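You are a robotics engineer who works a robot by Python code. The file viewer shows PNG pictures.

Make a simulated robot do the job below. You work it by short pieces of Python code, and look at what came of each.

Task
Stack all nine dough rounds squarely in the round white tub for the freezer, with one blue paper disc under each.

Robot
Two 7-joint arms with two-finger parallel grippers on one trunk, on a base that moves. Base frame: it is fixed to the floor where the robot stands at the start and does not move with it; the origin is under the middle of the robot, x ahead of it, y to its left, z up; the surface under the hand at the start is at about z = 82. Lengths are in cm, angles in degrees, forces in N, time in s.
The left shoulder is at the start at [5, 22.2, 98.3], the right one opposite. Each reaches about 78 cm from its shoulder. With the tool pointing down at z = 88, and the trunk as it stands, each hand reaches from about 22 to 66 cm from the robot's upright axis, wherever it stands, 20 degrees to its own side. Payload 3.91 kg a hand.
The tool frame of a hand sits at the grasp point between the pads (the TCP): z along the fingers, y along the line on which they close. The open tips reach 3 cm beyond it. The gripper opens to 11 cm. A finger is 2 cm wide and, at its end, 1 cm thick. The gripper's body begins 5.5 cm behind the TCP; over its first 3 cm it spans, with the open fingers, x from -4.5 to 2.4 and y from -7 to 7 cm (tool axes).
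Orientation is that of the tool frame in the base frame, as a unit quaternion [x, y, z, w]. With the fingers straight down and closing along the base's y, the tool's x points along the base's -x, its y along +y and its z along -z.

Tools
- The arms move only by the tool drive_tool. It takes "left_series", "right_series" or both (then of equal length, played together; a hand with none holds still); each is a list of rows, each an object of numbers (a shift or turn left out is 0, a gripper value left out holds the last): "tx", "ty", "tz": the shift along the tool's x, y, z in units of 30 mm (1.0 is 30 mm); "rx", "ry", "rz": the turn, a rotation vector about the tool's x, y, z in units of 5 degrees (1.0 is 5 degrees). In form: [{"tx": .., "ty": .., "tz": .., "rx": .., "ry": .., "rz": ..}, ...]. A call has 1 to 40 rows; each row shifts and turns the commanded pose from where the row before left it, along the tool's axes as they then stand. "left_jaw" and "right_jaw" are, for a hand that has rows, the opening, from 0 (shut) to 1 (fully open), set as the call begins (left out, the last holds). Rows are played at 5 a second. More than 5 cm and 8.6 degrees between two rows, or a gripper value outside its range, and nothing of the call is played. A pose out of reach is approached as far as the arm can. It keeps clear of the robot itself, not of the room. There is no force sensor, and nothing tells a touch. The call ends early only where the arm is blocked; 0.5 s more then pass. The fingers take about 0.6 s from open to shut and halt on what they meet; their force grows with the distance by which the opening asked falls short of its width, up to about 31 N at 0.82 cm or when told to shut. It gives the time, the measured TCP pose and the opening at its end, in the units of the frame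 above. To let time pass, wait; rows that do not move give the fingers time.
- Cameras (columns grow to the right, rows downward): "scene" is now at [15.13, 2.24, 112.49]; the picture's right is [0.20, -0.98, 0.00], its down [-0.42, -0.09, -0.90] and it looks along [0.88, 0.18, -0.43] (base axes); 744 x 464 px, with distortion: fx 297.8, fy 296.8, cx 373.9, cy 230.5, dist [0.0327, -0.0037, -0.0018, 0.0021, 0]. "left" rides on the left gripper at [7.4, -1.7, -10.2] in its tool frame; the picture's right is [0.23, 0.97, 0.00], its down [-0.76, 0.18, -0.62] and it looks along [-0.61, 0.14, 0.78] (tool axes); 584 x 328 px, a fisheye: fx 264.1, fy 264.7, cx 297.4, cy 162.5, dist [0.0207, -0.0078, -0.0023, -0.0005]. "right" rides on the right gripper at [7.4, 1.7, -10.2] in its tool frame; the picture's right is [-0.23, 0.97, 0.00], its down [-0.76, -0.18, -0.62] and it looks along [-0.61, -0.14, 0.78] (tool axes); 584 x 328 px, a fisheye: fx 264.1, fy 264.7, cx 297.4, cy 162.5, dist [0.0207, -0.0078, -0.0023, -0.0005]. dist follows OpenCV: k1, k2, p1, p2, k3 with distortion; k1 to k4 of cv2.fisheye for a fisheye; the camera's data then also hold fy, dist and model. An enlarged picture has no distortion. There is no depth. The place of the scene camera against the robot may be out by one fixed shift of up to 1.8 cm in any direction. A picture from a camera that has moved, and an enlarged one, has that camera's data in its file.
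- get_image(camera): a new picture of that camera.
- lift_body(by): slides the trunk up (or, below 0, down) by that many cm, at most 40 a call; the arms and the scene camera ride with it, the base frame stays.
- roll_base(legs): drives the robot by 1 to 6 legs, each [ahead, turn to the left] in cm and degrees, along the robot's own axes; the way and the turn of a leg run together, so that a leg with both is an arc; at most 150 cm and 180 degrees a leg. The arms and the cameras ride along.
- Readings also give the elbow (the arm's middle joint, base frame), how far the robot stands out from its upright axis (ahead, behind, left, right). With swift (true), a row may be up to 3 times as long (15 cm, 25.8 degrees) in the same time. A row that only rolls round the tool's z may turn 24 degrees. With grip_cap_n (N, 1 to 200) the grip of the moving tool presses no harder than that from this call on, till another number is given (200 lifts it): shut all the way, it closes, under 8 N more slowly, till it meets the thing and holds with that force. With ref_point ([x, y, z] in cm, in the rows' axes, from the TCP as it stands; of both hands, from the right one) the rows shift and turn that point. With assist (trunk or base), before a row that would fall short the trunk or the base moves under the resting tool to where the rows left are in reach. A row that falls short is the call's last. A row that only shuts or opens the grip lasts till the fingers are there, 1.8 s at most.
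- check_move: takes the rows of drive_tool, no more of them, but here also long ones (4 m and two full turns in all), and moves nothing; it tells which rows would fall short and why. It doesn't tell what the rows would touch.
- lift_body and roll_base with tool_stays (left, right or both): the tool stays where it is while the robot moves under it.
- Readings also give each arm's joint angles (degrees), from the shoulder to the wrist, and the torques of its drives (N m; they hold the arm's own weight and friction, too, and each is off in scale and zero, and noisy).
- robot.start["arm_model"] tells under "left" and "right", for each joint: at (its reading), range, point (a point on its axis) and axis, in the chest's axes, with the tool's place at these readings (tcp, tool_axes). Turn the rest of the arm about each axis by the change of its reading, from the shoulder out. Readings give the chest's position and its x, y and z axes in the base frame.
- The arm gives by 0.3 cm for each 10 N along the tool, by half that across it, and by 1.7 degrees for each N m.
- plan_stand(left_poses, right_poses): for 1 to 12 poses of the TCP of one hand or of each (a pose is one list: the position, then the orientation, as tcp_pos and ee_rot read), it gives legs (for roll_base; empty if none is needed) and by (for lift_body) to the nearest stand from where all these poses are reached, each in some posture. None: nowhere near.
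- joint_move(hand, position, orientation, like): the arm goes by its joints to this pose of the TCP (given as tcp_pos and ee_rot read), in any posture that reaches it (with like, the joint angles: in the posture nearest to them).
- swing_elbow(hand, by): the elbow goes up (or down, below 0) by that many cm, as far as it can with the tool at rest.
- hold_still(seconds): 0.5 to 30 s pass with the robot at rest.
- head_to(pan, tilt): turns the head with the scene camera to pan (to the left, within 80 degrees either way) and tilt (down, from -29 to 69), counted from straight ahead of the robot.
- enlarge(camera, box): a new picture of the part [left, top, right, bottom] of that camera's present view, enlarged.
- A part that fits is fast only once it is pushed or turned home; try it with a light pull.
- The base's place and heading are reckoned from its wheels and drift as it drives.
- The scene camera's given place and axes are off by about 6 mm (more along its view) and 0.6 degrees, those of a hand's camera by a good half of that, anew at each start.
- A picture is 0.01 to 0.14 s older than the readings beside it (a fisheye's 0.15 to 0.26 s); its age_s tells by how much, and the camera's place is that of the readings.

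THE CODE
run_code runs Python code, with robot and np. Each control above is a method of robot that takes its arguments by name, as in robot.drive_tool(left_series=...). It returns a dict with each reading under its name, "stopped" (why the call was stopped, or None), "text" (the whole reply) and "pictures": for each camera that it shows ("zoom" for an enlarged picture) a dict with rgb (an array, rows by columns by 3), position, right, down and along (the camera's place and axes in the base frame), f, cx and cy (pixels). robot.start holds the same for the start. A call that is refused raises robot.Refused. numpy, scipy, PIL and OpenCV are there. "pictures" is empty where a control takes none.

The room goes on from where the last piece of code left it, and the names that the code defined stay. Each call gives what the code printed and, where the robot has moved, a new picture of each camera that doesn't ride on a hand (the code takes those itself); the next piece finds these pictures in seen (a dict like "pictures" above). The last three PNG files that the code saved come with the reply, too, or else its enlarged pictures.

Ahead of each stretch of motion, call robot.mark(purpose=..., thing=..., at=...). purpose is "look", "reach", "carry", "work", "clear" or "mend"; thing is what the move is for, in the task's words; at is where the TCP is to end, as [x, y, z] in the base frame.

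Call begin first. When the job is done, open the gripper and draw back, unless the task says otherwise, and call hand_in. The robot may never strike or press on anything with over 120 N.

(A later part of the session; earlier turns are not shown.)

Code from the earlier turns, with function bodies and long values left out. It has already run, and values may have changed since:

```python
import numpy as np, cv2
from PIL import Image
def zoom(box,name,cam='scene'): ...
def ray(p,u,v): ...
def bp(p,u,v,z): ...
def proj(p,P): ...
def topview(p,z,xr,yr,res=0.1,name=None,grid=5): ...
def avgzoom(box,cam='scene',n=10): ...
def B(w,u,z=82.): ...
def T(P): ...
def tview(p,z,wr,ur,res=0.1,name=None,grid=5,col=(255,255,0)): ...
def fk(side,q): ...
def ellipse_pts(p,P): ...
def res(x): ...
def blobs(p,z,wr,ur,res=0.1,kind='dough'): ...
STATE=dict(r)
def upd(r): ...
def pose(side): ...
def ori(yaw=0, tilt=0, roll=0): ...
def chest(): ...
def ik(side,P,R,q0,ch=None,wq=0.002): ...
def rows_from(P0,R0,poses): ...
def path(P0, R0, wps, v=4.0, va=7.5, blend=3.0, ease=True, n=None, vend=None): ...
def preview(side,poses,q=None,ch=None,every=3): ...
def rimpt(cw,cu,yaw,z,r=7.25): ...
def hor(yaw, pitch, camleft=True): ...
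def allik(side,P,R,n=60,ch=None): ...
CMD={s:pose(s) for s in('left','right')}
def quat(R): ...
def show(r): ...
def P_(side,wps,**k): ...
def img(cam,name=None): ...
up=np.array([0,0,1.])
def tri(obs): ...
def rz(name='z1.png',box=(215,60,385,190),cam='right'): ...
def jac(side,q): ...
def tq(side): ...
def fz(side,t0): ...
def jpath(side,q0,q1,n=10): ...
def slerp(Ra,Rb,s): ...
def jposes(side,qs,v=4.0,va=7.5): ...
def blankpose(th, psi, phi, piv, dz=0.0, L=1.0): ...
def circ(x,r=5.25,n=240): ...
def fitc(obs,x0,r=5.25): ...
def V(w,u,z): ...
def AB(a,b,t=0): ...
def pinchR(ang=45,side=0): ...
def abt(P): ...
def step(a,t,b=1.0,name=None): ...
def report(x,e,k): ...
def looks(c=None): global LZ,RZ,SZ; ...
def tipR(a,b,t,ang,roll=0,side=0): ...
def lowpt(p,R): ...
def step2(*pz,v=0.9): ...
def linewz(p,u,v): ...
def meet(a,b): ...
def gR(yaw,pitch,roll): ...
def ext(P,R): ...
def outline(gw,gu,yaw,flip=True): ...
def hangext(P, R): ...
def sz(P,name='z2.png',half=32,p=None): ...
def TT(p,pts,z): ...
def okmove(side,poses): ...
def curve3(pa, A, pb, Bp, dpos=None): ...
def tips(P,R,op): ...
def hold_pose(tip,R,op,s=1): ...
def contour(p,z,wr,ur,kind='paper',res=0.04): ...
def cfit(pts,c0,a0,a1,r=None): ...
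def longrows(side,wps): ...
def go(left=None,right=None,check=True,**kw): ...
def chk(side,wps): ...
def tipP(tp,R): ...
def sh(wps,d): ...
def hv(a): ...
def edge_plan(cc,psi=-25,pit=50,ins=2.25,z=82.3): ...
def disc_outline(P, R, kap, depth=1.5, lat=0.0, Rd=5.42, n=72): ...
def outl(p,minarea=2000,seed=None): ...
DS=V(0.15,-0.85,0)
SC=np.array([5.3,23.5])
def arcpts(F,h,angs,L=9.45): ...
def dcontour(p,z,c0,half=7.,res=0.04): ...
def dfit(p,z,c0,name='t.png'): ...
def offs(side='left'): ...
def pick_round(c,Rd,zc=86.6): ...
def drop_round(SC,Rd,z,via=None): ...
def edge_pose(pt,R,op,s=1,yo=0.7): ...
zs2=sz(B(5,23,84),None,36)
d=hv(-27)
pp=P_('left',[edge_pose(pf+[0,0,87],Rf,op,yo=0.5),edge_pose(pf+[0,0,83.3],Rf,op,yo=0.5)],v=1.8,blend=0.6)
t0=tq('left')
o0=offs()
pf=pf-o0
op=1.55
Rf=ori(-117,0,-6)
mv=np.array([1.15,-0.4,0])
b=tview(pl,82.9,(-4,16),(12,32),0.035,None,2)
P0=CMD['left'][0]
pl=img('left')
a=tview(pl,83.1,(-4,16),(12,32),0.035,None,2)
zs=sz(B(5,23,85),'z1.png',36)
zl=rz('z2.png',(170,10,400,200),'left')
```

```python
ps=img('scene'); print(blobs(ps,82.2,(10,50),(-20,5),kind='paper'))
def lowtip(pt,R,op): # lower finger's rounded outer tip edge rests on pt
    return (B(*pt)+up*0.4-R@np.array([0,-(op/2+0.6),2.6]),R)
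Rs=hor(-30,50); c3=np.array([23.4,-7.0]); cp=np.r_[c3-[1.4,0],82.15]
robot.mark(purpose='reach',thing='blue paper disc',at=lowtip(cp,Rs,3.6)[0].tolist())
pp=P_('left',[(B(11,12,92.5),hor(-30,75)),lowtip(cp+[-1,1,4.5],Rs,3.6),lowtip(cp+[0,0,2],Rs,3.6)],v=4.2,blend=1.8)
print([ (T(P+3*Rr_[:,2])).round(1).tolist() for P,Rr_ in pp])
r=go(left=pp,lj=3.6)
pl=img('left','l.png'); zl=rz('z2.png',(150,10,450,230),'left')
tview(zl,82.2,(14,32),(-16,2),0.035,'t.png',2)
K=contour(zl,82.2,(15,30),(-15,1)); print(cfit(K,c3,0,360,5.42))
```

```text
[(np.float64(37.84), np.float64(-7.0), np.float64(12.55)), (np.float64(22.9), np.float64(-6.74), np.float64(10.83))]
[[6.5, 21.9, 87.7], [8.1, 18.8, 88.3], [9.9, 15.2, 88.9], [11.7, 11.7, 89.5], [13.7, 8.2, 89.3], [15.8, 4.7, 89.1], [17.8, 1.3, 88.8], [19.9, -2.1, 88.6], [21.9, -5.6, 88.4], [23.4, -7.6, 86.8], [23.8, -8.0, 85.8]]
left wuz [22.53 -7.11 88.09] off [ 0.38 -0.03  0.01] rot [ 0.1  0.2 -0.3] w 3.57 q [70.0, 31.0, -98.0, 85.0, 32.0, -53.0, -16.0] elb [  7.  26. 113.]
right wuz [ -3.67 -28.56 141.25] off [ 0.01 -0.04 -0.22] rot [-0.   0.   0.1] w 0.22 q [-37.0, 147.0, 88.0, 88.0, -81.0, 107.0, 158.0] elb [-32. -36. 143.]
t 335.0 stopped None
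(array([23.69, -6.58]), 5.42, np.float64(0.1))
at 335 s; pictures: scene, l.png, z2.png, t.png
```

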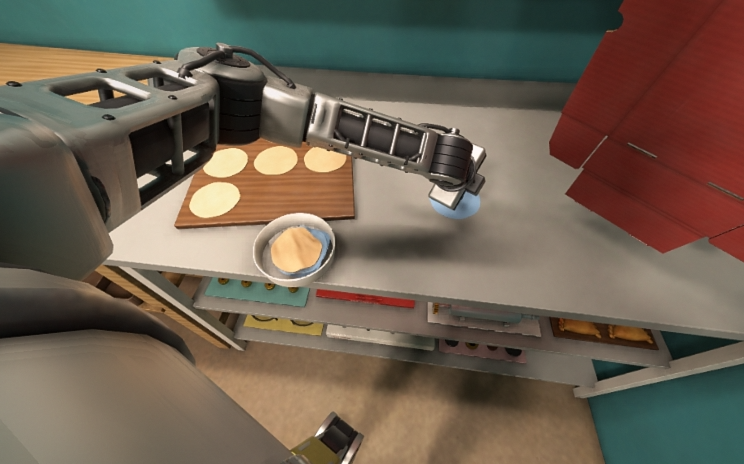

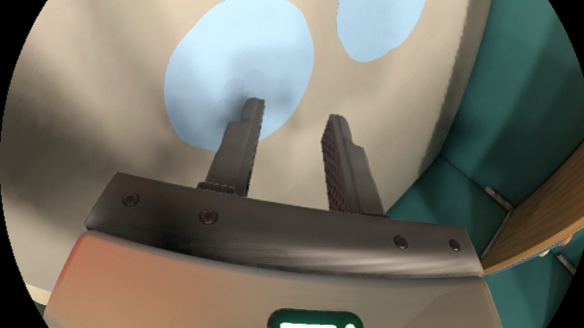

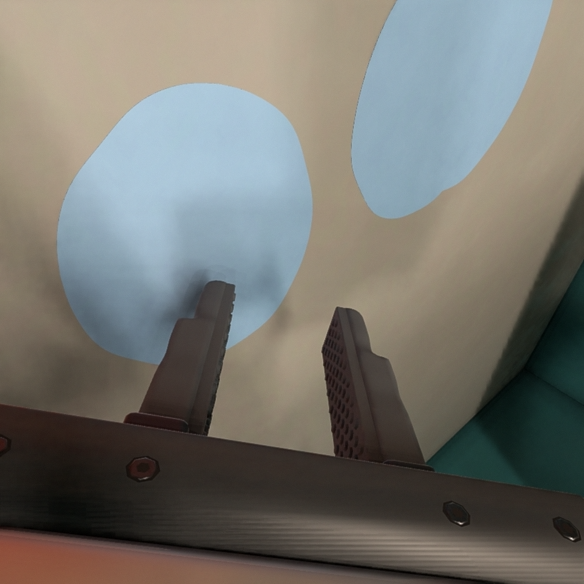

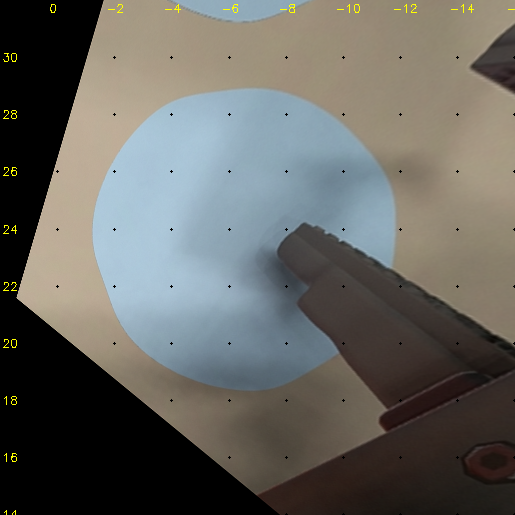

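```python
cp=np.array([23.69-1.2,-6.58,82.15])-offs()*0.7
robot.mark(purpose='work',thing='blue paper disc',at=lowtip([0.8,-4.5,82],Rs,3.6)[0].tolist())
r=go(left=[lowtip(cp+[0,0,1.2],Rs,3.6),lowtip(cp+[0,0,0.4],Rs,3.6)],quiet=True); t0=tq('left'); print((T(pose('left')[0])-T(CMD['left'][0])).round(2))
r=go(left=[lowtip(cp+[0,0,-0.35],Rs,3.6)],quiet=True); print((T(pose('left')[0])-T(CMD['left'][0])).round(2),fz('left',t0))
zl=rz('z2.png',(150,10,450,230),'left')
```

```text
[ 0.2   0.08 -0.05]
[0.09 0.04 0.4 ] [ 0.4 -1.5  4. ]
at 336 s; pictures: scene, z2.png
```

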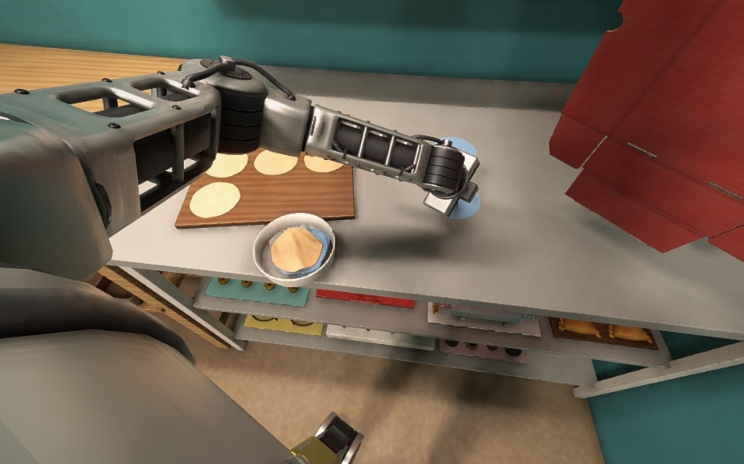

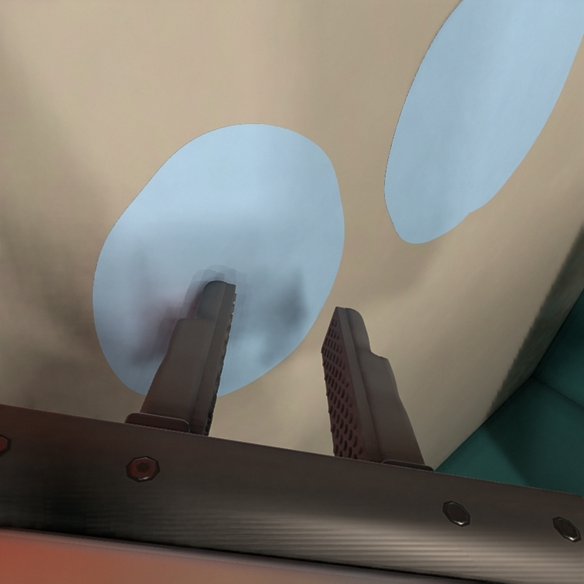

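```python
ce=np.array([0.85,-5.0,81.85])
pp=P_('left',[lowtip(ce,Rs,3.6)],v=3.0)
r=go(left=pp); print(fz('left',t0))
pl=img('left'); zl=rz('z2.png',(150,10,450,230),'left')
tview(zl,82.2,(-7,11),(-14,4),0.035,'t.png',2)
K=contour(zl,82.2,(-6,10),(-13,3)); print(cfit(K,(2,-5),0,360,5.35))
```

```text
left wuz [ 1.16 -5.15 86.12] off [ 0.17 -0.07  0.34] rot [-0.4  0.1 -0.3] w 3.48 q [56.0, 28.0, -103.0, 118.0, 9.0, -84.0, 8.0] elb [  4.  26. 107.]
right wuz [ -3.77 -28.37 141.36] off [-0.09  0.14 -0.11] rot [-0.   0.   0.1] w 0.22 q [-37.0, 147.0, 88.0, 87.0, -81.0, 107.0, 158.0] elb [-32. -36. 143.]
t 338.5 stopped None
[ 8.9 -6.2  3. ]
(array([ 2.18, -5.36]), 5.35, np.float64(0.17))
at 339 s; pictures: scene, z2.png, t.png
```

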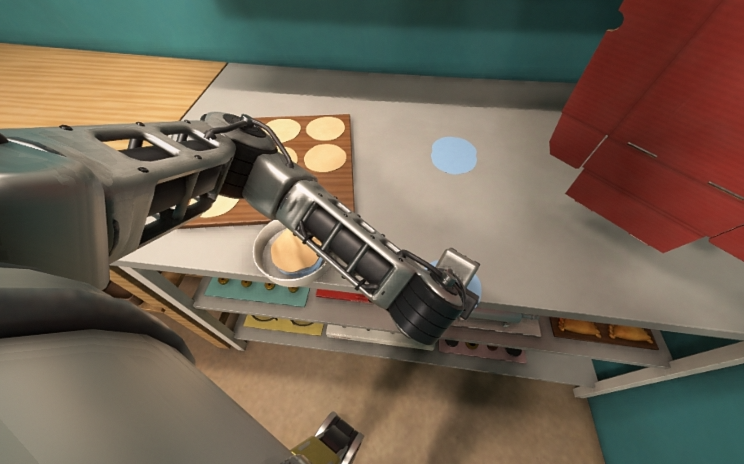

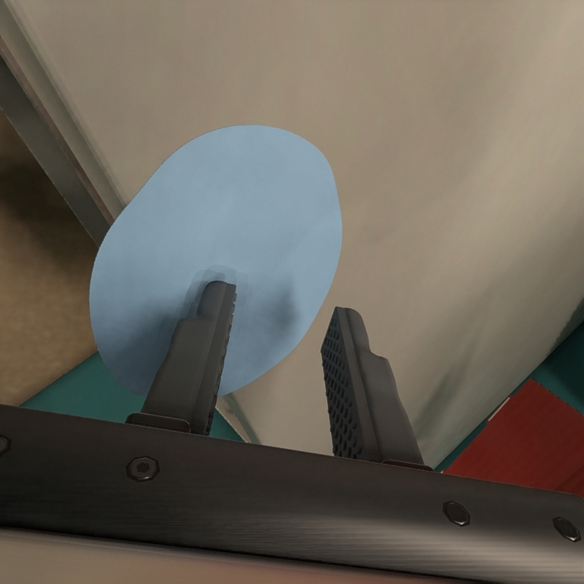

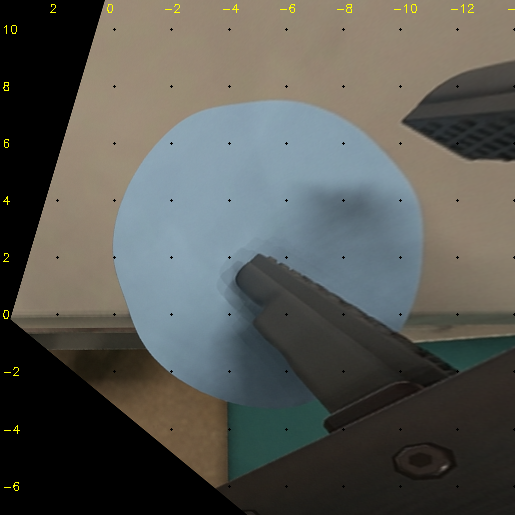

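```python
def under_edge(cc,psi=-30,Rd=5.35,ins=2.15):
    R=hor(psi,50); h=hv(psi); m=np.array([cc[0],cc[1],82.3])-(Rd-ins)*h-offs()*0.7
    P,Rr_=CMD['left']; m0=T(P+3*Rr_[:,2])
    pp=[tipP(m0+[0,0,0.7],R)]+path(*tipP(m0+[0,0,0.7],R),[tipP(m0+[0,0,1.6]-1.0*h,R),tipP(m-1.7*h+[0,0,2.7],R),tipP(m-1.2*h+[0,0,0.2],R),tipP(m,R)],v=2.0,blend=0.6)
    robot.mark(purpose='reach',thing='blue paper disc',at=pp[-1][0].tolist())
    r=go(left=pp,quiet=True); return R,h,m
R,h,m=under_edge((2.15,-5.36))
zl=rz('z2.png',(200,50,390,210),'left'); print(T(pose('left')[0]+3*pose('left')[1][:,2]).round(2),m.round(2))
```

```text
[-0.47 -3.52 82.34] [-0.74 -3.71 82.3 ]
at 341 s; pictures: scene, z2.png
```

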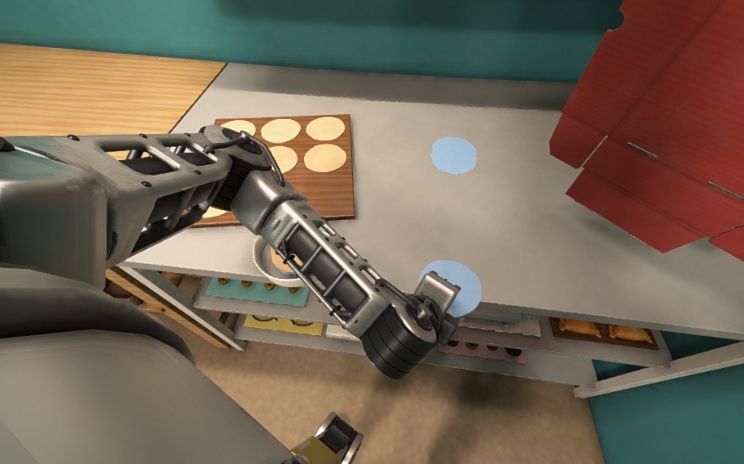

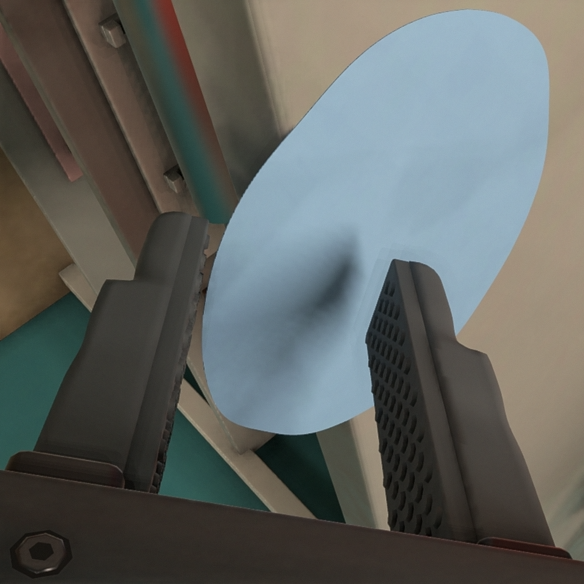

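```python
def grip_edge(R,h,m):
    r=go(left=[tipP(m+[0,0,0.9]+0.1*h,R),tipP(m+[0,0,2.0]+0.4*h,R)],lj=1.2,quiet=True)
def to_tub(R,h,m,SC,ztop,psi=-68,pit=45):
    Rp=hor(psi,pit); hh=hv(psi); m2=np.r_[SC,0]-0.2*hh+[0,0,ztop+9.6]
    s0=tipP(m+[0,0,2.6]+0.7*h,R)
    pp=[s0]+path(*s0,[tipP(m+[0,0,10]+3*h,R),tipP([8,6,95],hor(-58,47)),tipP(m2+[0.5,-3.5,2.0],Rp),tipP(m2,Rp)],v=4,blend=2)
    robot.mark(purpose='carry',thing='blue paper disc',at=tipP(np.r_[SC,0]-3.5*hh+[0,0,ztop+3.2],Rp)[0].tolist())
    print(len(pp),chk('left',pp)); return pp,Rp,hh,m2
SC=np.array([5.2,23.25])
grip_edge(R,h,m)
pp,Rp,hh,m2=to_tub(R,h,m,SC,83.3)
r=go(left=pp,lj=0)
pl=img('left'); zs=sz(B(5,23,86),'z1.png',40); zl=rz('z2.png',(110,0,350,210),'left')
```

```text
13 every row is in reach
left wuz [ 4.45 25.33 95.22] off [ 0.12 -0.07  0.2 ] rot [ 0.2  0.1 -0.5] w 0.12 q [71.0, 114.0, -109.0, 131.0, 117.0, -22.0, -150.0] elb [-19.  54. 125.]
right wuz [ -3.76 -28.37 141.38] off [-0.08  0.15 -0.09] rot [-0.   0.   0.1] w 0.22 q [-37.0, 147.0, 88.0, 87.0, -81.0, 107.0, 158.0] elb [-32. -36. 143.]
t 344.4 stopped None
at 344 s; pictures: scene, z1.png, z2.png
```

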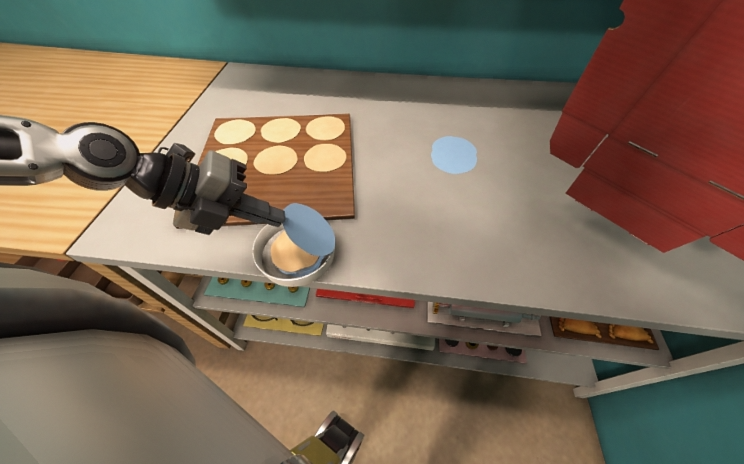

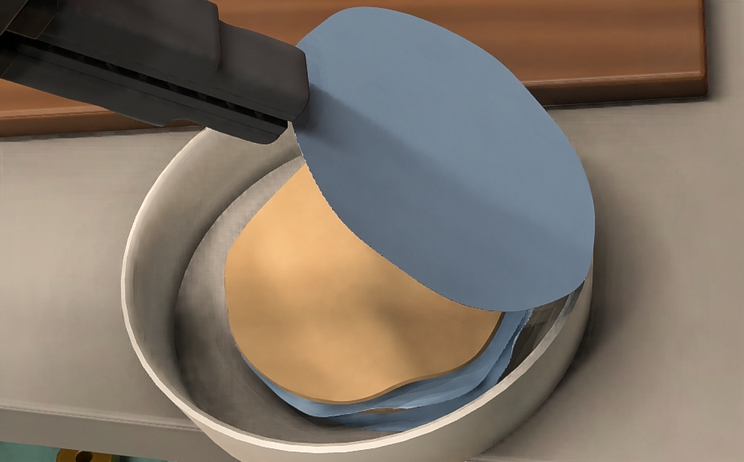

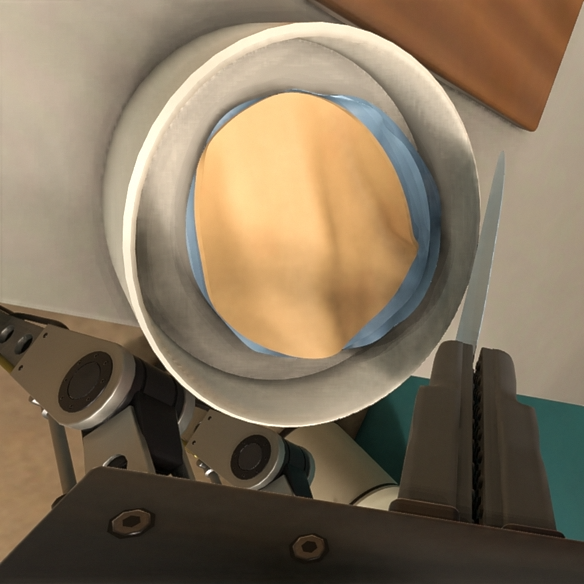

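```python
pl=img('left'); print(dfit(pl,83.2,SC,'t.png'))
def lay_disc(SC,ztop,Rp,hh,L=9.4,a0=48,aend=20):
    F=np.r_[SC,0]+5.35*hh+[0,0,ztop]-offs()
    pts=arcpts(F,hh,(a0,(a0+aend)/2+3,aend),L); pre=pts[0]+[0,0,0.9]
    pp=P_('left',[tipP(p,Rp) for p in [pre]+pts],v=1.8,blend=0.7)
    r=go(left=pp,quiet=True); return pts[-1]
mE=lay_disc(SC,83.3,Rp,hh); print(mE.round(2),STATE['left_joint angles'])
zs=sz(B(5,23,85),'z1.png',40); zl=rz('z2.png',(150,0,390,210),'left')
```

```text
(array([ 5.29, 23.31]), np.float64(0.31))
[ 3.77 26.55 86.51] [87.7, 115.2, -133.5, 121.0, 125.8, -21.7, -171.1]
at 346 s; pictures: scene, t.png, z1.png, z2.png
```

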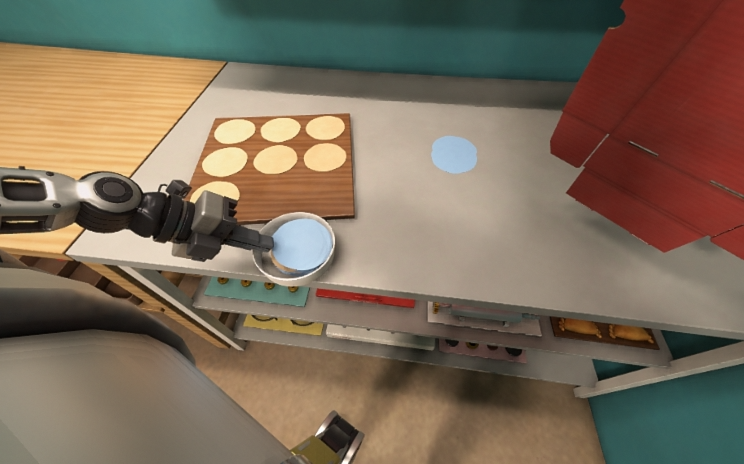

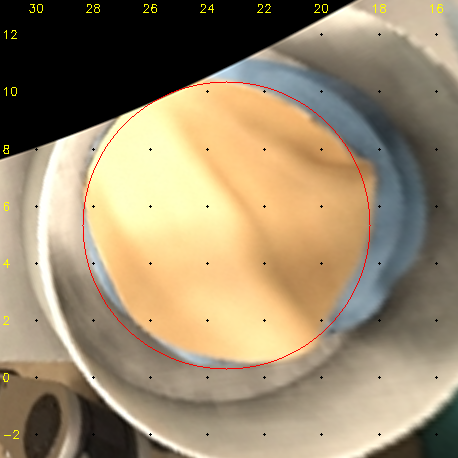

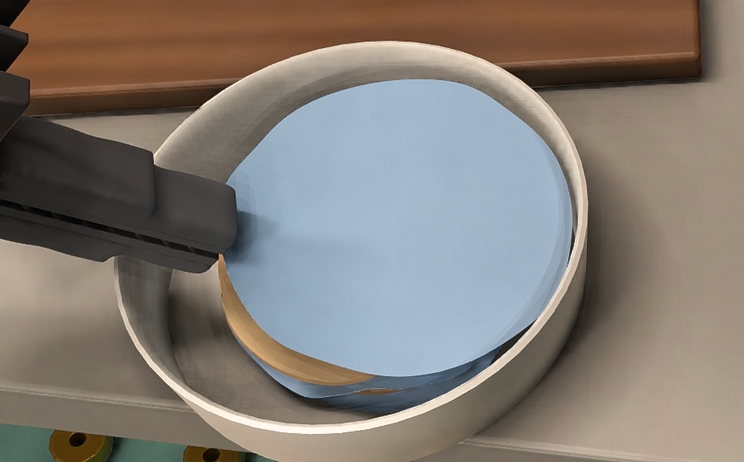

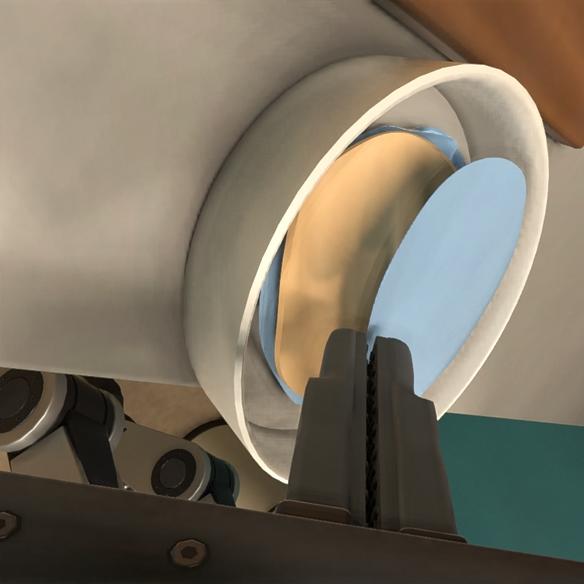

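```python
zs_=dict(zs); zs_['position']=np.array(zs['position'])+V(0.45,-0.45,0)
A=np.array([(260,145),(320,98),(400,79),(470,88),(530,130),(565,190),(560,270),(520,330),(450,370),(370,374),(290,345),(235,290)],float)
Bq=np.array([(372,290),(390,245),(430,190),(480,158),(515,168),(526,205),(510,270),(470,345),(430,392)],float)
x,e=fitc([(zs_,A),(zl,Bq)],[6,22,85,5,10],r=5.35); print(x.round(2),e)
Pc,_=circ(x,5.35,13); print(T(Pc).round(1))
# tub rim from the same two views
A=np.array([(115,270),(160,150),(260,70),(390,42),(500,75),(570,150),(587,230),(540,340),(450,412),(330,433),(200,405),(130,330)],float)
Bq=np.array([(240,370),(262,270),(330,160),(400,90),(465,64),(520,85),(548,150),(535,250),(490,335),(270,478)],float)
x2,e=fitc([(zs_,A),(zl,Bq)],[5.3,23,85.4,0,0],r=7.35); print(x2.round(2),e)
```

```text
[ 6.03 21.74 84.93 -2.74  6.65] 4.0423514355747825
[[11.4 21.7 85.2]
 [10.7 24.4 85.5]
 [ 8.7 26.3 85.6]
 [ 6.  27.1 85.6]
 [ 3.4 26.4 85.3]
 [ 1.4 24.4 85. ]
 [ 0.7 21.8 84.7]
 [ 1.4 19.1 84.4]
 [ 3.4 17.2 84.3]
 [ 6.  16.4 84.3]
 [ 8.7 17.1 84.5]
 [10.7 19.1 84.8]
 [11.4 21.7 85.2]]
[ 5.56 23.11 85.05 -0.93  1.72] 2.930018927943324
at 346 s; pictures: none, as the robot has not moved
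```

```python
dl=np.array([5.3-6.03,23.2-21.74,0])*0.92
mE2=mE+dl+[0,0,0.3]; Rp2=hor(-68,50)
r=go(left=P_('left',[tipP(mE2,Rp2)],v=1.0,va=4),quiet=True)
robot.mark(purpose='clear',thing='blue paper disc',at=B(3,31,93).tolist())
r=go(left=[CMD['left']],lj=1.5,quiet=True)
zs=sz(B(5,23,85),'z3.png',40)
pp=P_('left',[tipP(mE2-0.8*hh+[0,0,0.7],hor(-68,56)),tipP(mE2-1.6*hh+[0,0,3.2],hor(-68,65))],v=1.5,va=7,blend=0.5)
r=go(left=pp)
pl=img('left'); zs=sz(B(5,23,85),'z1.png',40); zl=rz('z2.png',(150,0,390,210),'left')
```

```text
left wuz [ 2.11 30.67 92.75] off [0.09 0.12 0.02] rot [-0.1 -0.  -0.5] w 1.54 q [60.0, 116.0, -99.0, 132.0, 91.0, -32.0, -125.0] elb [-19.  54. 127.]
right wuz [ -3.74 -28.38 141.35] off [-0.06  0.14 -0.12] rot [-0.   0.   0.1] w 0.22 q [-37.0, 147.0, 88.0, 87.0, -81.0, 107.0, 158.0] elb [-32. -36. 143.]
t 348.8 stopped None
at 349 s; pictures: scene, z3.png, z1.png, z2.png
```

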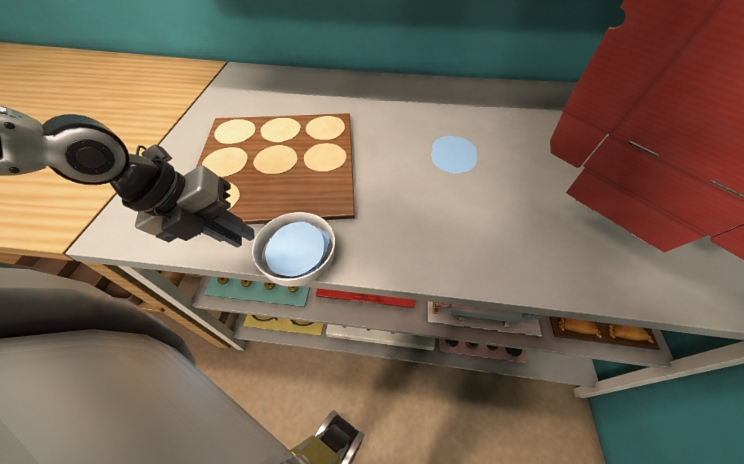

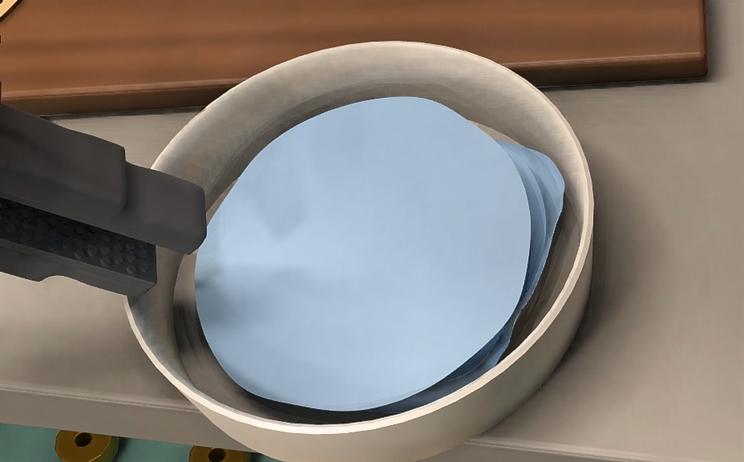

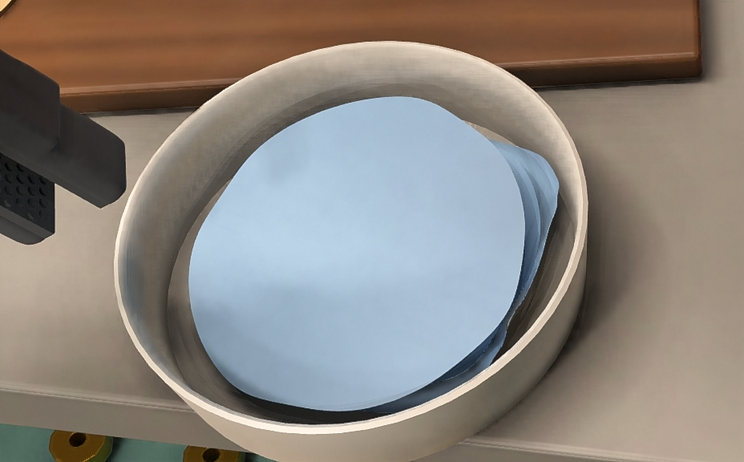

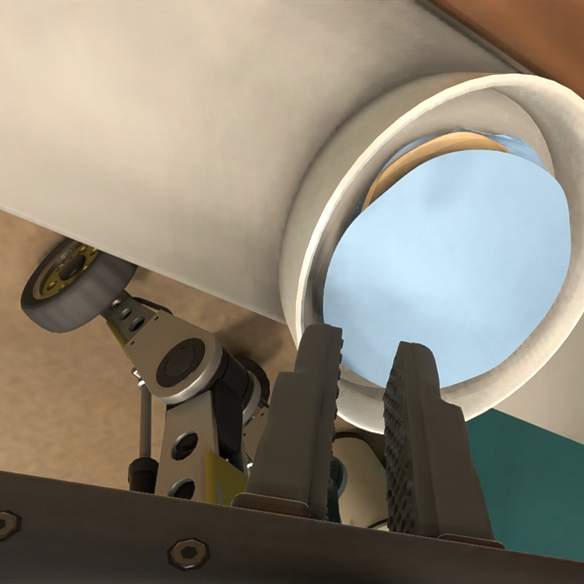

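```python
zs_=dict(zs); zs_['position']=np.array(zs['position'])+V(0.45,-0.45,0)
A=np.array([(192,250),(230,175),(300,115),(400,97),(470,125),(522,200),(515,295),(460,360),(370,407),(280,405),(215,365)],float)
Bq=np.array([(325,275),(365,208),(420,162),(470,150),(540,168),(571,220),(555,300),(500,365),(450,386),(350,368)],float)
x,e=fitc([(zs_,A),(zl,Bq)],[5,23,84,0,0],r=5.35); print(x.round(2),e)
Pc,_=circ(x,5.35,9); print(T(Pc).round(1))
A=np.array([(115,270),(160,150),(260,70),(390,42),(500,75),(570,150),(587,230),(540,340),(450,412),(330,433),(200,405),(130,330)],float)
Bq=np.array([(296,330),(315,230),(370,140),(440,88),(505,73),(570,92),(545,345),(480,412),(350,418)],float)
x2,e=fitc([(zs_,A),(zl,Bq)],[5.3,23,85.4,0,0],r=7.35); print(x2.round(2),e)
```

```text
[  5.07  23.12  84.45 -10.33  -5.38] 5.428240923580237
[[10.3 23.2 85.4]
 [ 8.8 26.9 84.8]
 [ 5.1 28.4 83.9]
 [ 1.3 26.8 83.4]
 [-0.2 23.  83.5]
 [ 1.3 19.3 84.1]
 [ 5.1 17.8 84.9]
 [ 8.8 19.4 85.5]
 [10.3 23.2 85.4]]
[ 5.48 23.1  85.12 -0.51  1.25] 3.726000015618004
at 349 s; pictures: none, as the robot has not moved
```

```python
c0=np.array([15.4,43.9]); Rd=ori(-40,0)
robot.mark(purpose='reach',thing='dough round',at=B(*c0,86.5).tolist())
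pp=P_('left',[(B(8,37,93.5),ori(-100,0,12)),(B(*c0,91.8),Rd),(B(*c0,89.8),Rd)],v=3.5,va=8.3,blend=1.2)
print(len(pp)); preview('left',pp)
r=go(left=pp,lj=7)
pl=img('left'); c,e=dfit(pl,83.5,c0); print(c,e)
```

```text
17
0 [ 2.3 30.8 92.8] [  60.  116.  -99.  132.   90.  -33. -122.] 0.0 elbow [-19.  53. 127.]
3 [ 4.7 33.4 93.1] [ 61. 116. -96. 131.  79. -38. -90.] 0.0 elbow [-18.  53. 127.]
6 [ 7.1 36.1 93.4] [ 63. 112. -93. 127.  74. -49. -62.] 0.0 elbow [-17.  53. 126.]
9 [ 9.9 38.8 93.1] [ 64. 108. -91. 118.  78. -57. -44.] 0.0 elbow [-15.  53. 125.]
12 [12.8 41.5 92.4] [ 65. 102. -90. 106.  85. -62. -30.] 0.0 elbow [-12.  52. 123.]
15 [15.4 43.9 90.9] [ 65.  96. -91.  92.  92. -65. -19.] 0.0 elbow [-10.  51. 122.]
16 [15.4 43.9 89.8] [ 65.  95. -92.  91.  92. -63. -19.] 0.0 elbow [ -9.  51. 122.]
left wuz [15.38 44.03 90.05] off [-0.02  0.13  0.25] rot [ 0.   0.  -0.2] w 7.01 q [60.0, 96.0, -88.0, 92.0, 92.0, -62.0, -19.0] elb [ -9.  51. 122.]
right wuz [ -3.74 -28.39 141.35] off [-0.06  0.13 -0.12] rot [-0.   0.   0.1] w 0.22 q [-37.0, 147.0, 88.0, 87.0, -81.0, 107.0, 158.0] elb [-32. -36. 143.]
t 352.7 stopped None
[15.33 43.64] 0.23
at 353 s; pictures: scene, t.png
```

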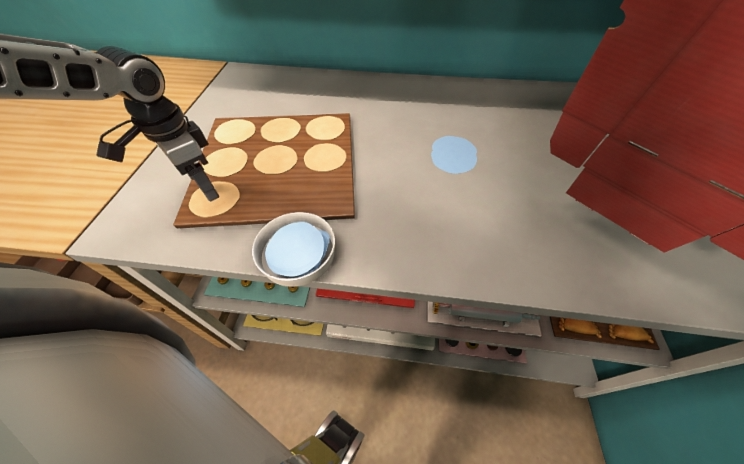

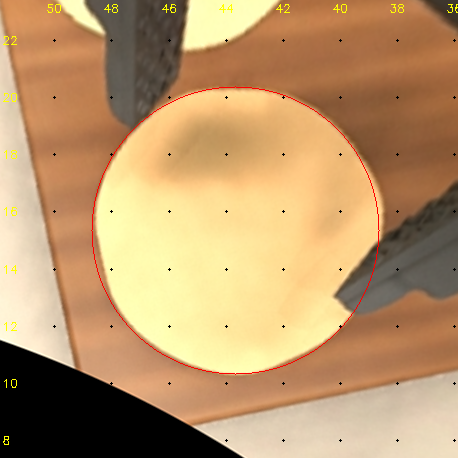

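```python
g=pick_round(c,Rd)
SC=np.array([5.35,23.2]); Rd2=ori(-28,0)
robot.mark(purpose='carry',thing='dough round',at=B(*SC,92.3).tolist())
gg=SC-offs()[:2]*0.5
pp=P_('left',[(B(g[0]-0.6,g[1]-1.2,91.5),Rd),(B(*(g*0.5+gg*0.5),93),ori(-34,0)),(B(*gg,92.3),Rd2)],v=3.5,blend=2)
r=go(left=pp)
pl=img('left'); zl=rz('z2.png',(160,0,440,210),'left'); zs=sz(B(5,23,87),'z1.png',40)
```

```text
pressed [15.33 43.67 86.54]
5.64
0.56 [15.61 43.46 86.69]
left wuz [ 5.29 23.39 92.42] off [0.07 0.17 0.12] rot [-0.2  0.   0. ] w 0.4 q [58.0, 85.0, -81.0, 129.0, 72.0, -74.0, 44.0] elb [ -5.  49. 120.]
right wuz [ -3.62 -28.52 141.3 ] off [ 0.06 -0.   -0.17] rot [ 0.1  0.1 -0. ] w 0.22 q [-37.0, 147.0, 88.0, 88.0, -81.0, 107.0, 158.0] elb [-32. -36. 143.]
t 358.8 stopped None
at 359 s; pictures: scene, z3.png, z2.png, z1.png
```

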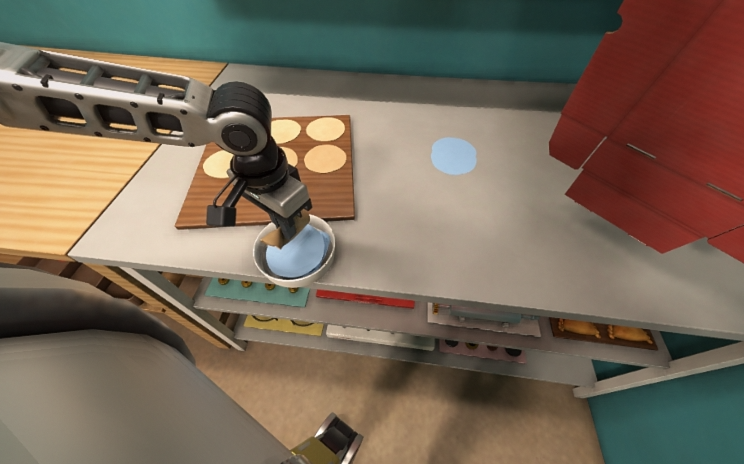

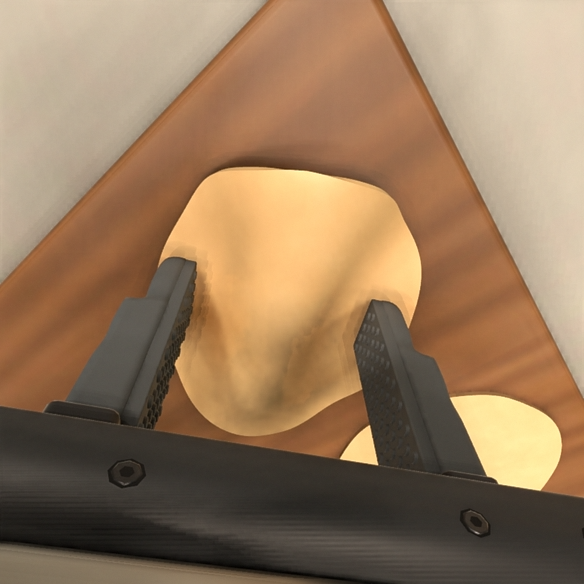

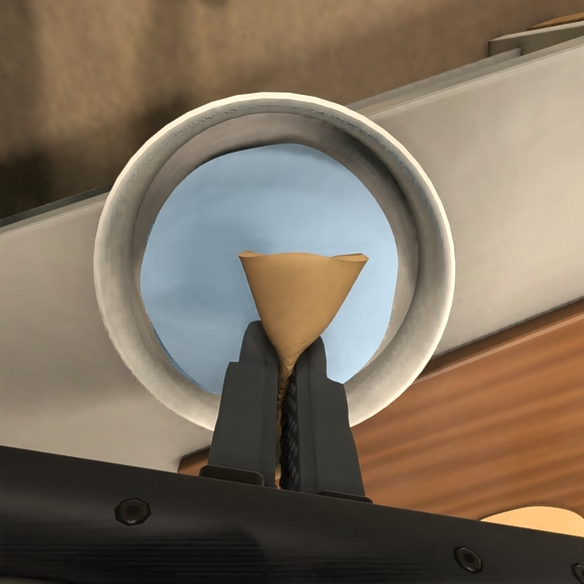

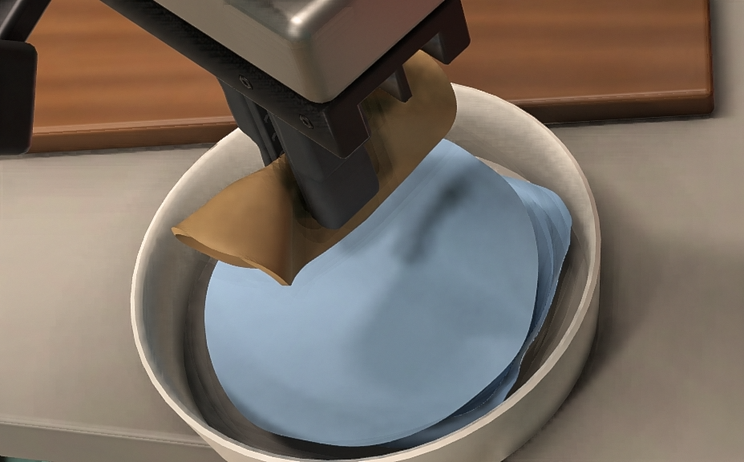

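```python
zs_=dict(zs); zs_['position']=np.array(zs['position'])+V(0.45,-0.45,0)
P,Rr_=pose('left')
for a,b in(((175,232),(367,258)),((288,285),(240,256))):
    X,e=tri([(zs_,*a),(zl,*b)]); print(T(X).round(1),(Rr_.T@(X-P)).round(1),e)
o=np.array(zs_['position']); n=Rr_[:,1]
for a in((455,95),(430,55),(420,160),(370,212)):
    for y in(-1.0,0):
        d_=ray(zs_,*a); X=o+d_*(((P+y*n-o)@n)/(d_@n)); print(a,y,(Rr_.T@(X-P)).round(1))
```

```text
[ 2.  26.4 91.3] [4.2 1.1 1.1] [[-0.8, 1.0], [-0.4, 1.3]]
[ 1.4 23.1 90.4] [ 3.3 -2.1  2. ] [[0.9, -1.3], [0.2, -1.7]]
(455, 95) -1.0 [-4.8 -1.   2.6]
(455, 95) 0 [-5.5  0.   4.1]
(430, 55) -1.0 [-4.3 -1.   0.2]
(430, 55) 0 [-5.  -0.   1.6]
(420, 160) -1.0 [-2.8 -1.   3.9]
(420, 160) 0 [-3.5  0.   5.4]
(370, 212) -1.0 [-0.6 -1.   4. ]
(370, 212) 0 [-1.1  0.   5.5]
at 359 s; pictures: none, as the robot has not moved
```

```python
robot.mark(purpose='clear',thing='dough round',at=B(*SC,92.3).tolist())
r=go(left=[CMD['left']]*2,lj=5,quiet=True)
pl=img('left'); print(dfit(pl,84.0,SC)); zs=sz(B(5,23,85),'z1.png',36); zl=rz('z2.png',(170,10,400,200),'left')
```

```text
(array([ 5.37, 23.  ]), np.float64(0.21))
at 360 s; pictures: scene, t.png, z1.png, z2.png
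```

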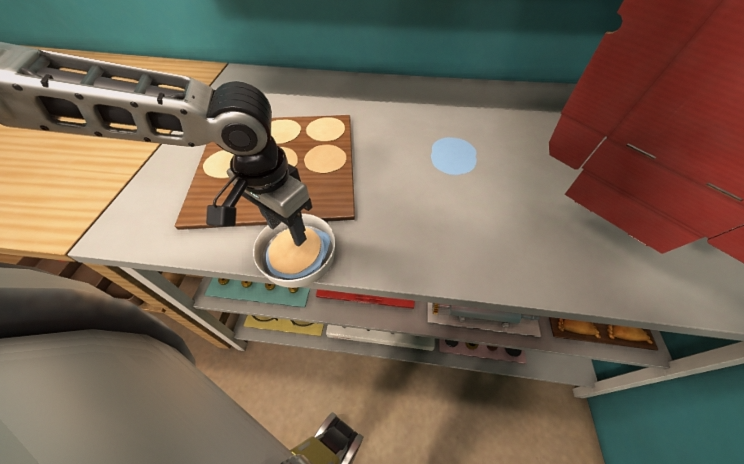

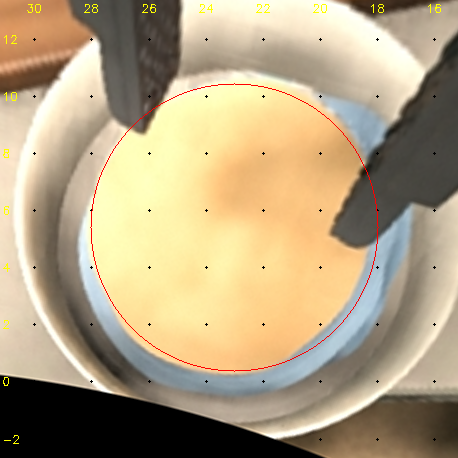

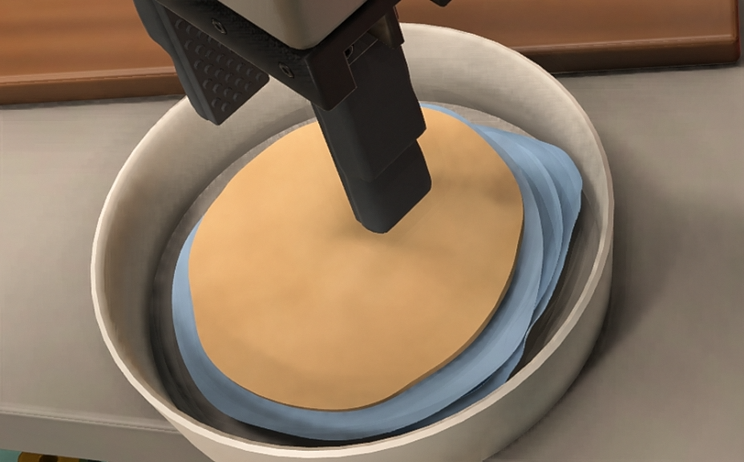

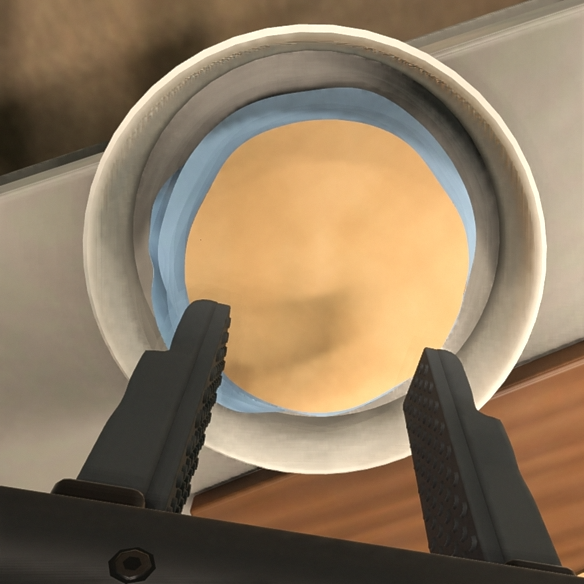

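```python
Rs=hor(-30,41); c2=np.array([36.9,-6.6]); cp=np.r_[c2-[1.2,0],82.2]
robot.mark(purpose='reach',thing='blue paper disc',at=lowtip(cp,Rs,3.6)[0].tolist())
pp=P_('left',[(B(20,9,93),hor(-10,70)@np.eye(3)),lowtip(cp+[-1,1,4.5],Rs,3.6),lowtip(cp+[0,0,2],Rs,3.6)],v=4.2,va=8.3,blend=1.8)
Rm=slerp(CMD['left'][1],Rs,0.5) if False else None
pp=P_('left',[lowtip(cp+[-1.5,1.2,5],Rs,3.6),lowtip(cp+[0,0,2],Rs,3.6)],v=4.2,va=8.3,blend=1.8)
print([(T(P+3*Rr_[:,2]).round(1).tolist(),lowpt(P,Rr_)) for P,Rr_ in pp]); preview('left',pp); print(chk('left',pp))
```

```text
[([6.0, 22.5, 89.3], np.float64(97.6)), ([8.3, 20.5, 89.2], np.float64(97.0)), ([10.8, 18.3, 89.1], np.float64(96.3)), ([13.3, 16.0, 89.1], np.float64(95.6)), ([15.8, 13.7, 89.1], np.float64(94.9)), ([18.3, 11.4, 89.0], np.float64(94.1)), ([20.7, 9.0, 89.0], np.float64(93.4)), ([23.2, 6.6, 89.0], np.float64(92.6)), ([25.6, 4.3, 89.0], np.float64(91.9)), ([28.0, 1.8, 89.1], np.float64(91.3)), ([30.4, -0.6, 89.1], np.float64(90.6)), ([32.7, -3.0, 89.1], np.float64(90.1)), ([35.0, -5.5, 89.1], np.float64(89.6)), ([36.8, -7.1, 87.3], np.float64(87.6)), ([37.3, -7.5, 86.1], np.float64(86.4))]
0 [ 6.  22.5 92.3] [ 58.  82. -81. 129.  71. -75.  44.] 0.0 elbow [ -4.  48. 119.]
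3 [12.6 15.9 92. ] [ 62.  67. -83. 120.  57. -79.  32.] 0.0 elbow [  1.  43. 116.]
6 [19.4  9.2 91.7] [ 66.  54. -86. 108.  45. -74.  15.] 0.0 elbow [  4.  37. 115.]
9 [26.2  2.4 91.4] [ 69.  43. -90.  92.  37. -60.  -4.] 0.0 elbow [  6.  32. 114.]
12 [33.1 -4.4 91.1] [ 71.  31. -95.  69.  35. -38. -24.] 0.0 elbow [  7.  26. 114.]
14 [35.4 -6.4 88.1] [ 69.  23. -96.  52.  39. -29. -31.] 0.0 elbow [  7.  22. 112.]
every row is in reach
at 360 s; pictures: scene
```

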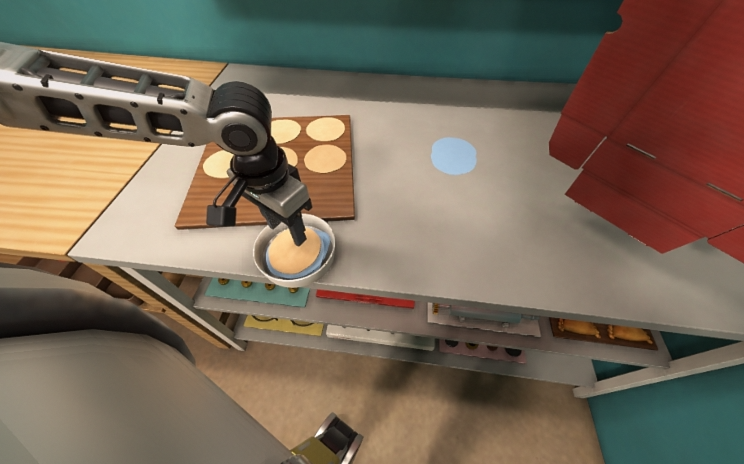

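```python
r=go(left=pp,lj=3.6)
pl=img('left'); zl=rz('z2.png',(150,0,450,220),'left')
tview(zl,82.2,(28,48),(-16,2),0.035,'t.png',2)
K=contour(zl,82.2,(29,47),(-15,1)); print(cfit(K,c2,100,250,5.35),cfit(K,(39.7,-6.9),0,80,5.35))
```

```text
left wuz [35.69 -6.21 88.24] off [0.33 0.2  0.12] rot [0.3 0.  0.2] w 3.64 q [68.0, 23.0, -93.0, 50.0, 40.0, -29.0, -36.0] elb [  6.  22. 112.]
right wuz [ -3.61 -28.51 141.3 ] off [ 0.07  0.   -0.17] rot [ 0.1  0.1 -0. ] w 0.22 q [-38.0, 147.0, 89.0, 88.0, -82.0, 107.0, 158.0] elb [-32. -36. 142.]
t 363.2 stopped None
(array([37.14, -6.47]), 5.35, np.float64(0.14)) (array([39.77, -6.61]), 5.35, np.float64(0.04))
at 363 s; pictures: scene, z2.png, t.png
```

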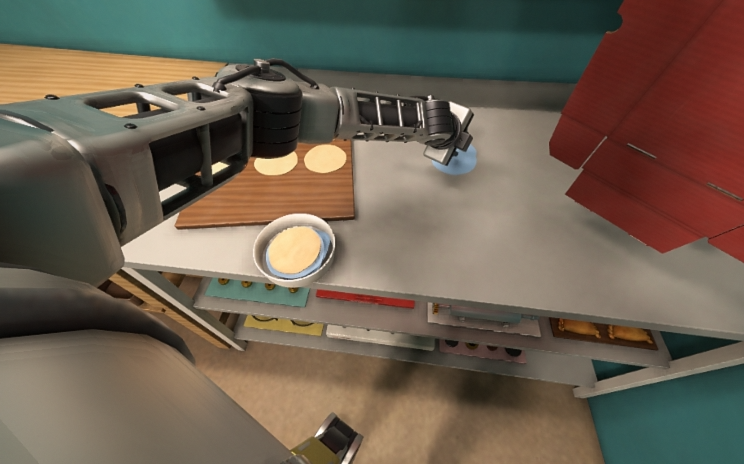

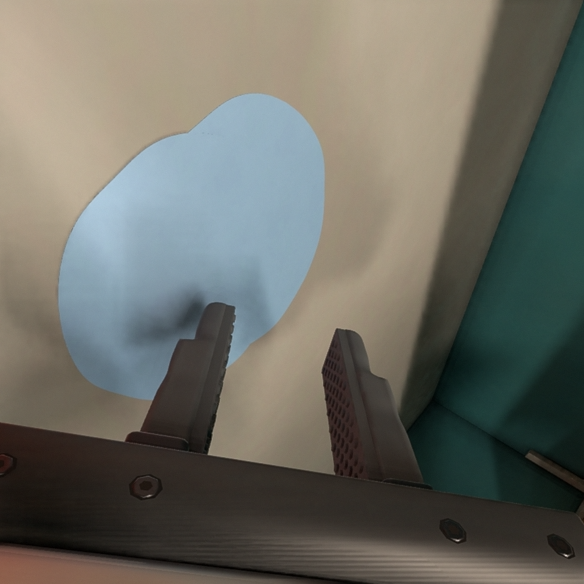

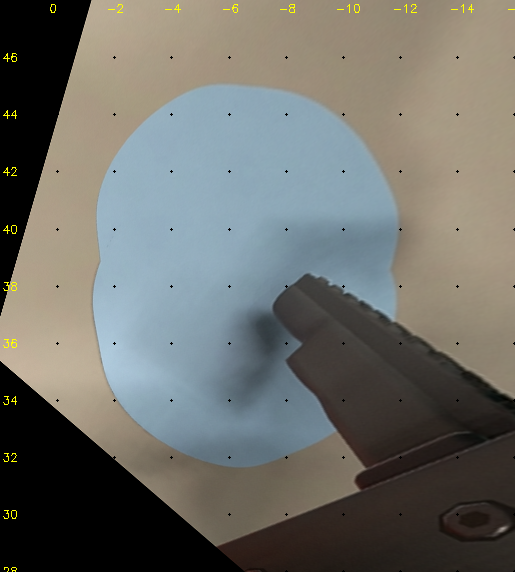

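```python
cp=np.array([37.1-1.2,-6.5,82.2])-offs()*0.6
robot.mark(purpose='work',thing='blue paper disc',at=lowtip([0.8,-5,82],hor(-30,50),3.6)[0].tolist())
r=go(left=[lowtip(cp+[0,0,1.0],Rs,3.6),lowtip(cp+[0,0,0.1],Rs,3.6),lowtip(cp+[0,0,-0.4],Rs,3.6)],quiet=True); print((T(pose('left')[0])-T(CMD['left'][0])).round(2))
zl=rz('z3.png',(150,10,450,230),'left')
Rs2=hor(-30,50)
pp=P_('left',[lowtip([0.65,-5.0,81.85],Rs2,3.6)],v=3.3)
r=go(left=pp)
pl=img('left'); zl=rz('z2.png',(150,10,450,230),'left')
tview(zl,82.2,(-7,13),(-14,4),0.035,'t.png',2)
K=contour(zl,82.2,(-6,12),(-13,3)); print(cfit(K,(2,-5),100,250,5.35),cfit(K,(4.7,-5),0,80,5.35))
```

```text
[0.32 0.12 0.44]
left wuz [ 1.12 -5.19 86.12] off [ 0.33 -0.11  0.34] rot [-0.7  0.1 -0.4] w 3.52 q [50.0, 29.0, -97.0, 118.0, 6.0, -85.0, 2.0] elb [  3.  27. 105.]
right wuz [ -3.77 -28.57 141.26] off [-0.09 -0.05 -0.21] rot [0.1 0.1 0.1] w 0.22 q [-38.0, 147.0, 89.0, 88.0, -82.0, 107.0, 158.0] elb [-32. -36. 142.]
t 367.0 stopped None
(array([ 2.08, -5.34]), 5.35, np.float64(0.29)) (array([ 4.92, -5.4 ]), 5.35, np.float64(0.04))
at 367 s; pictures: scene, z3.png, z2.png, t.png
```

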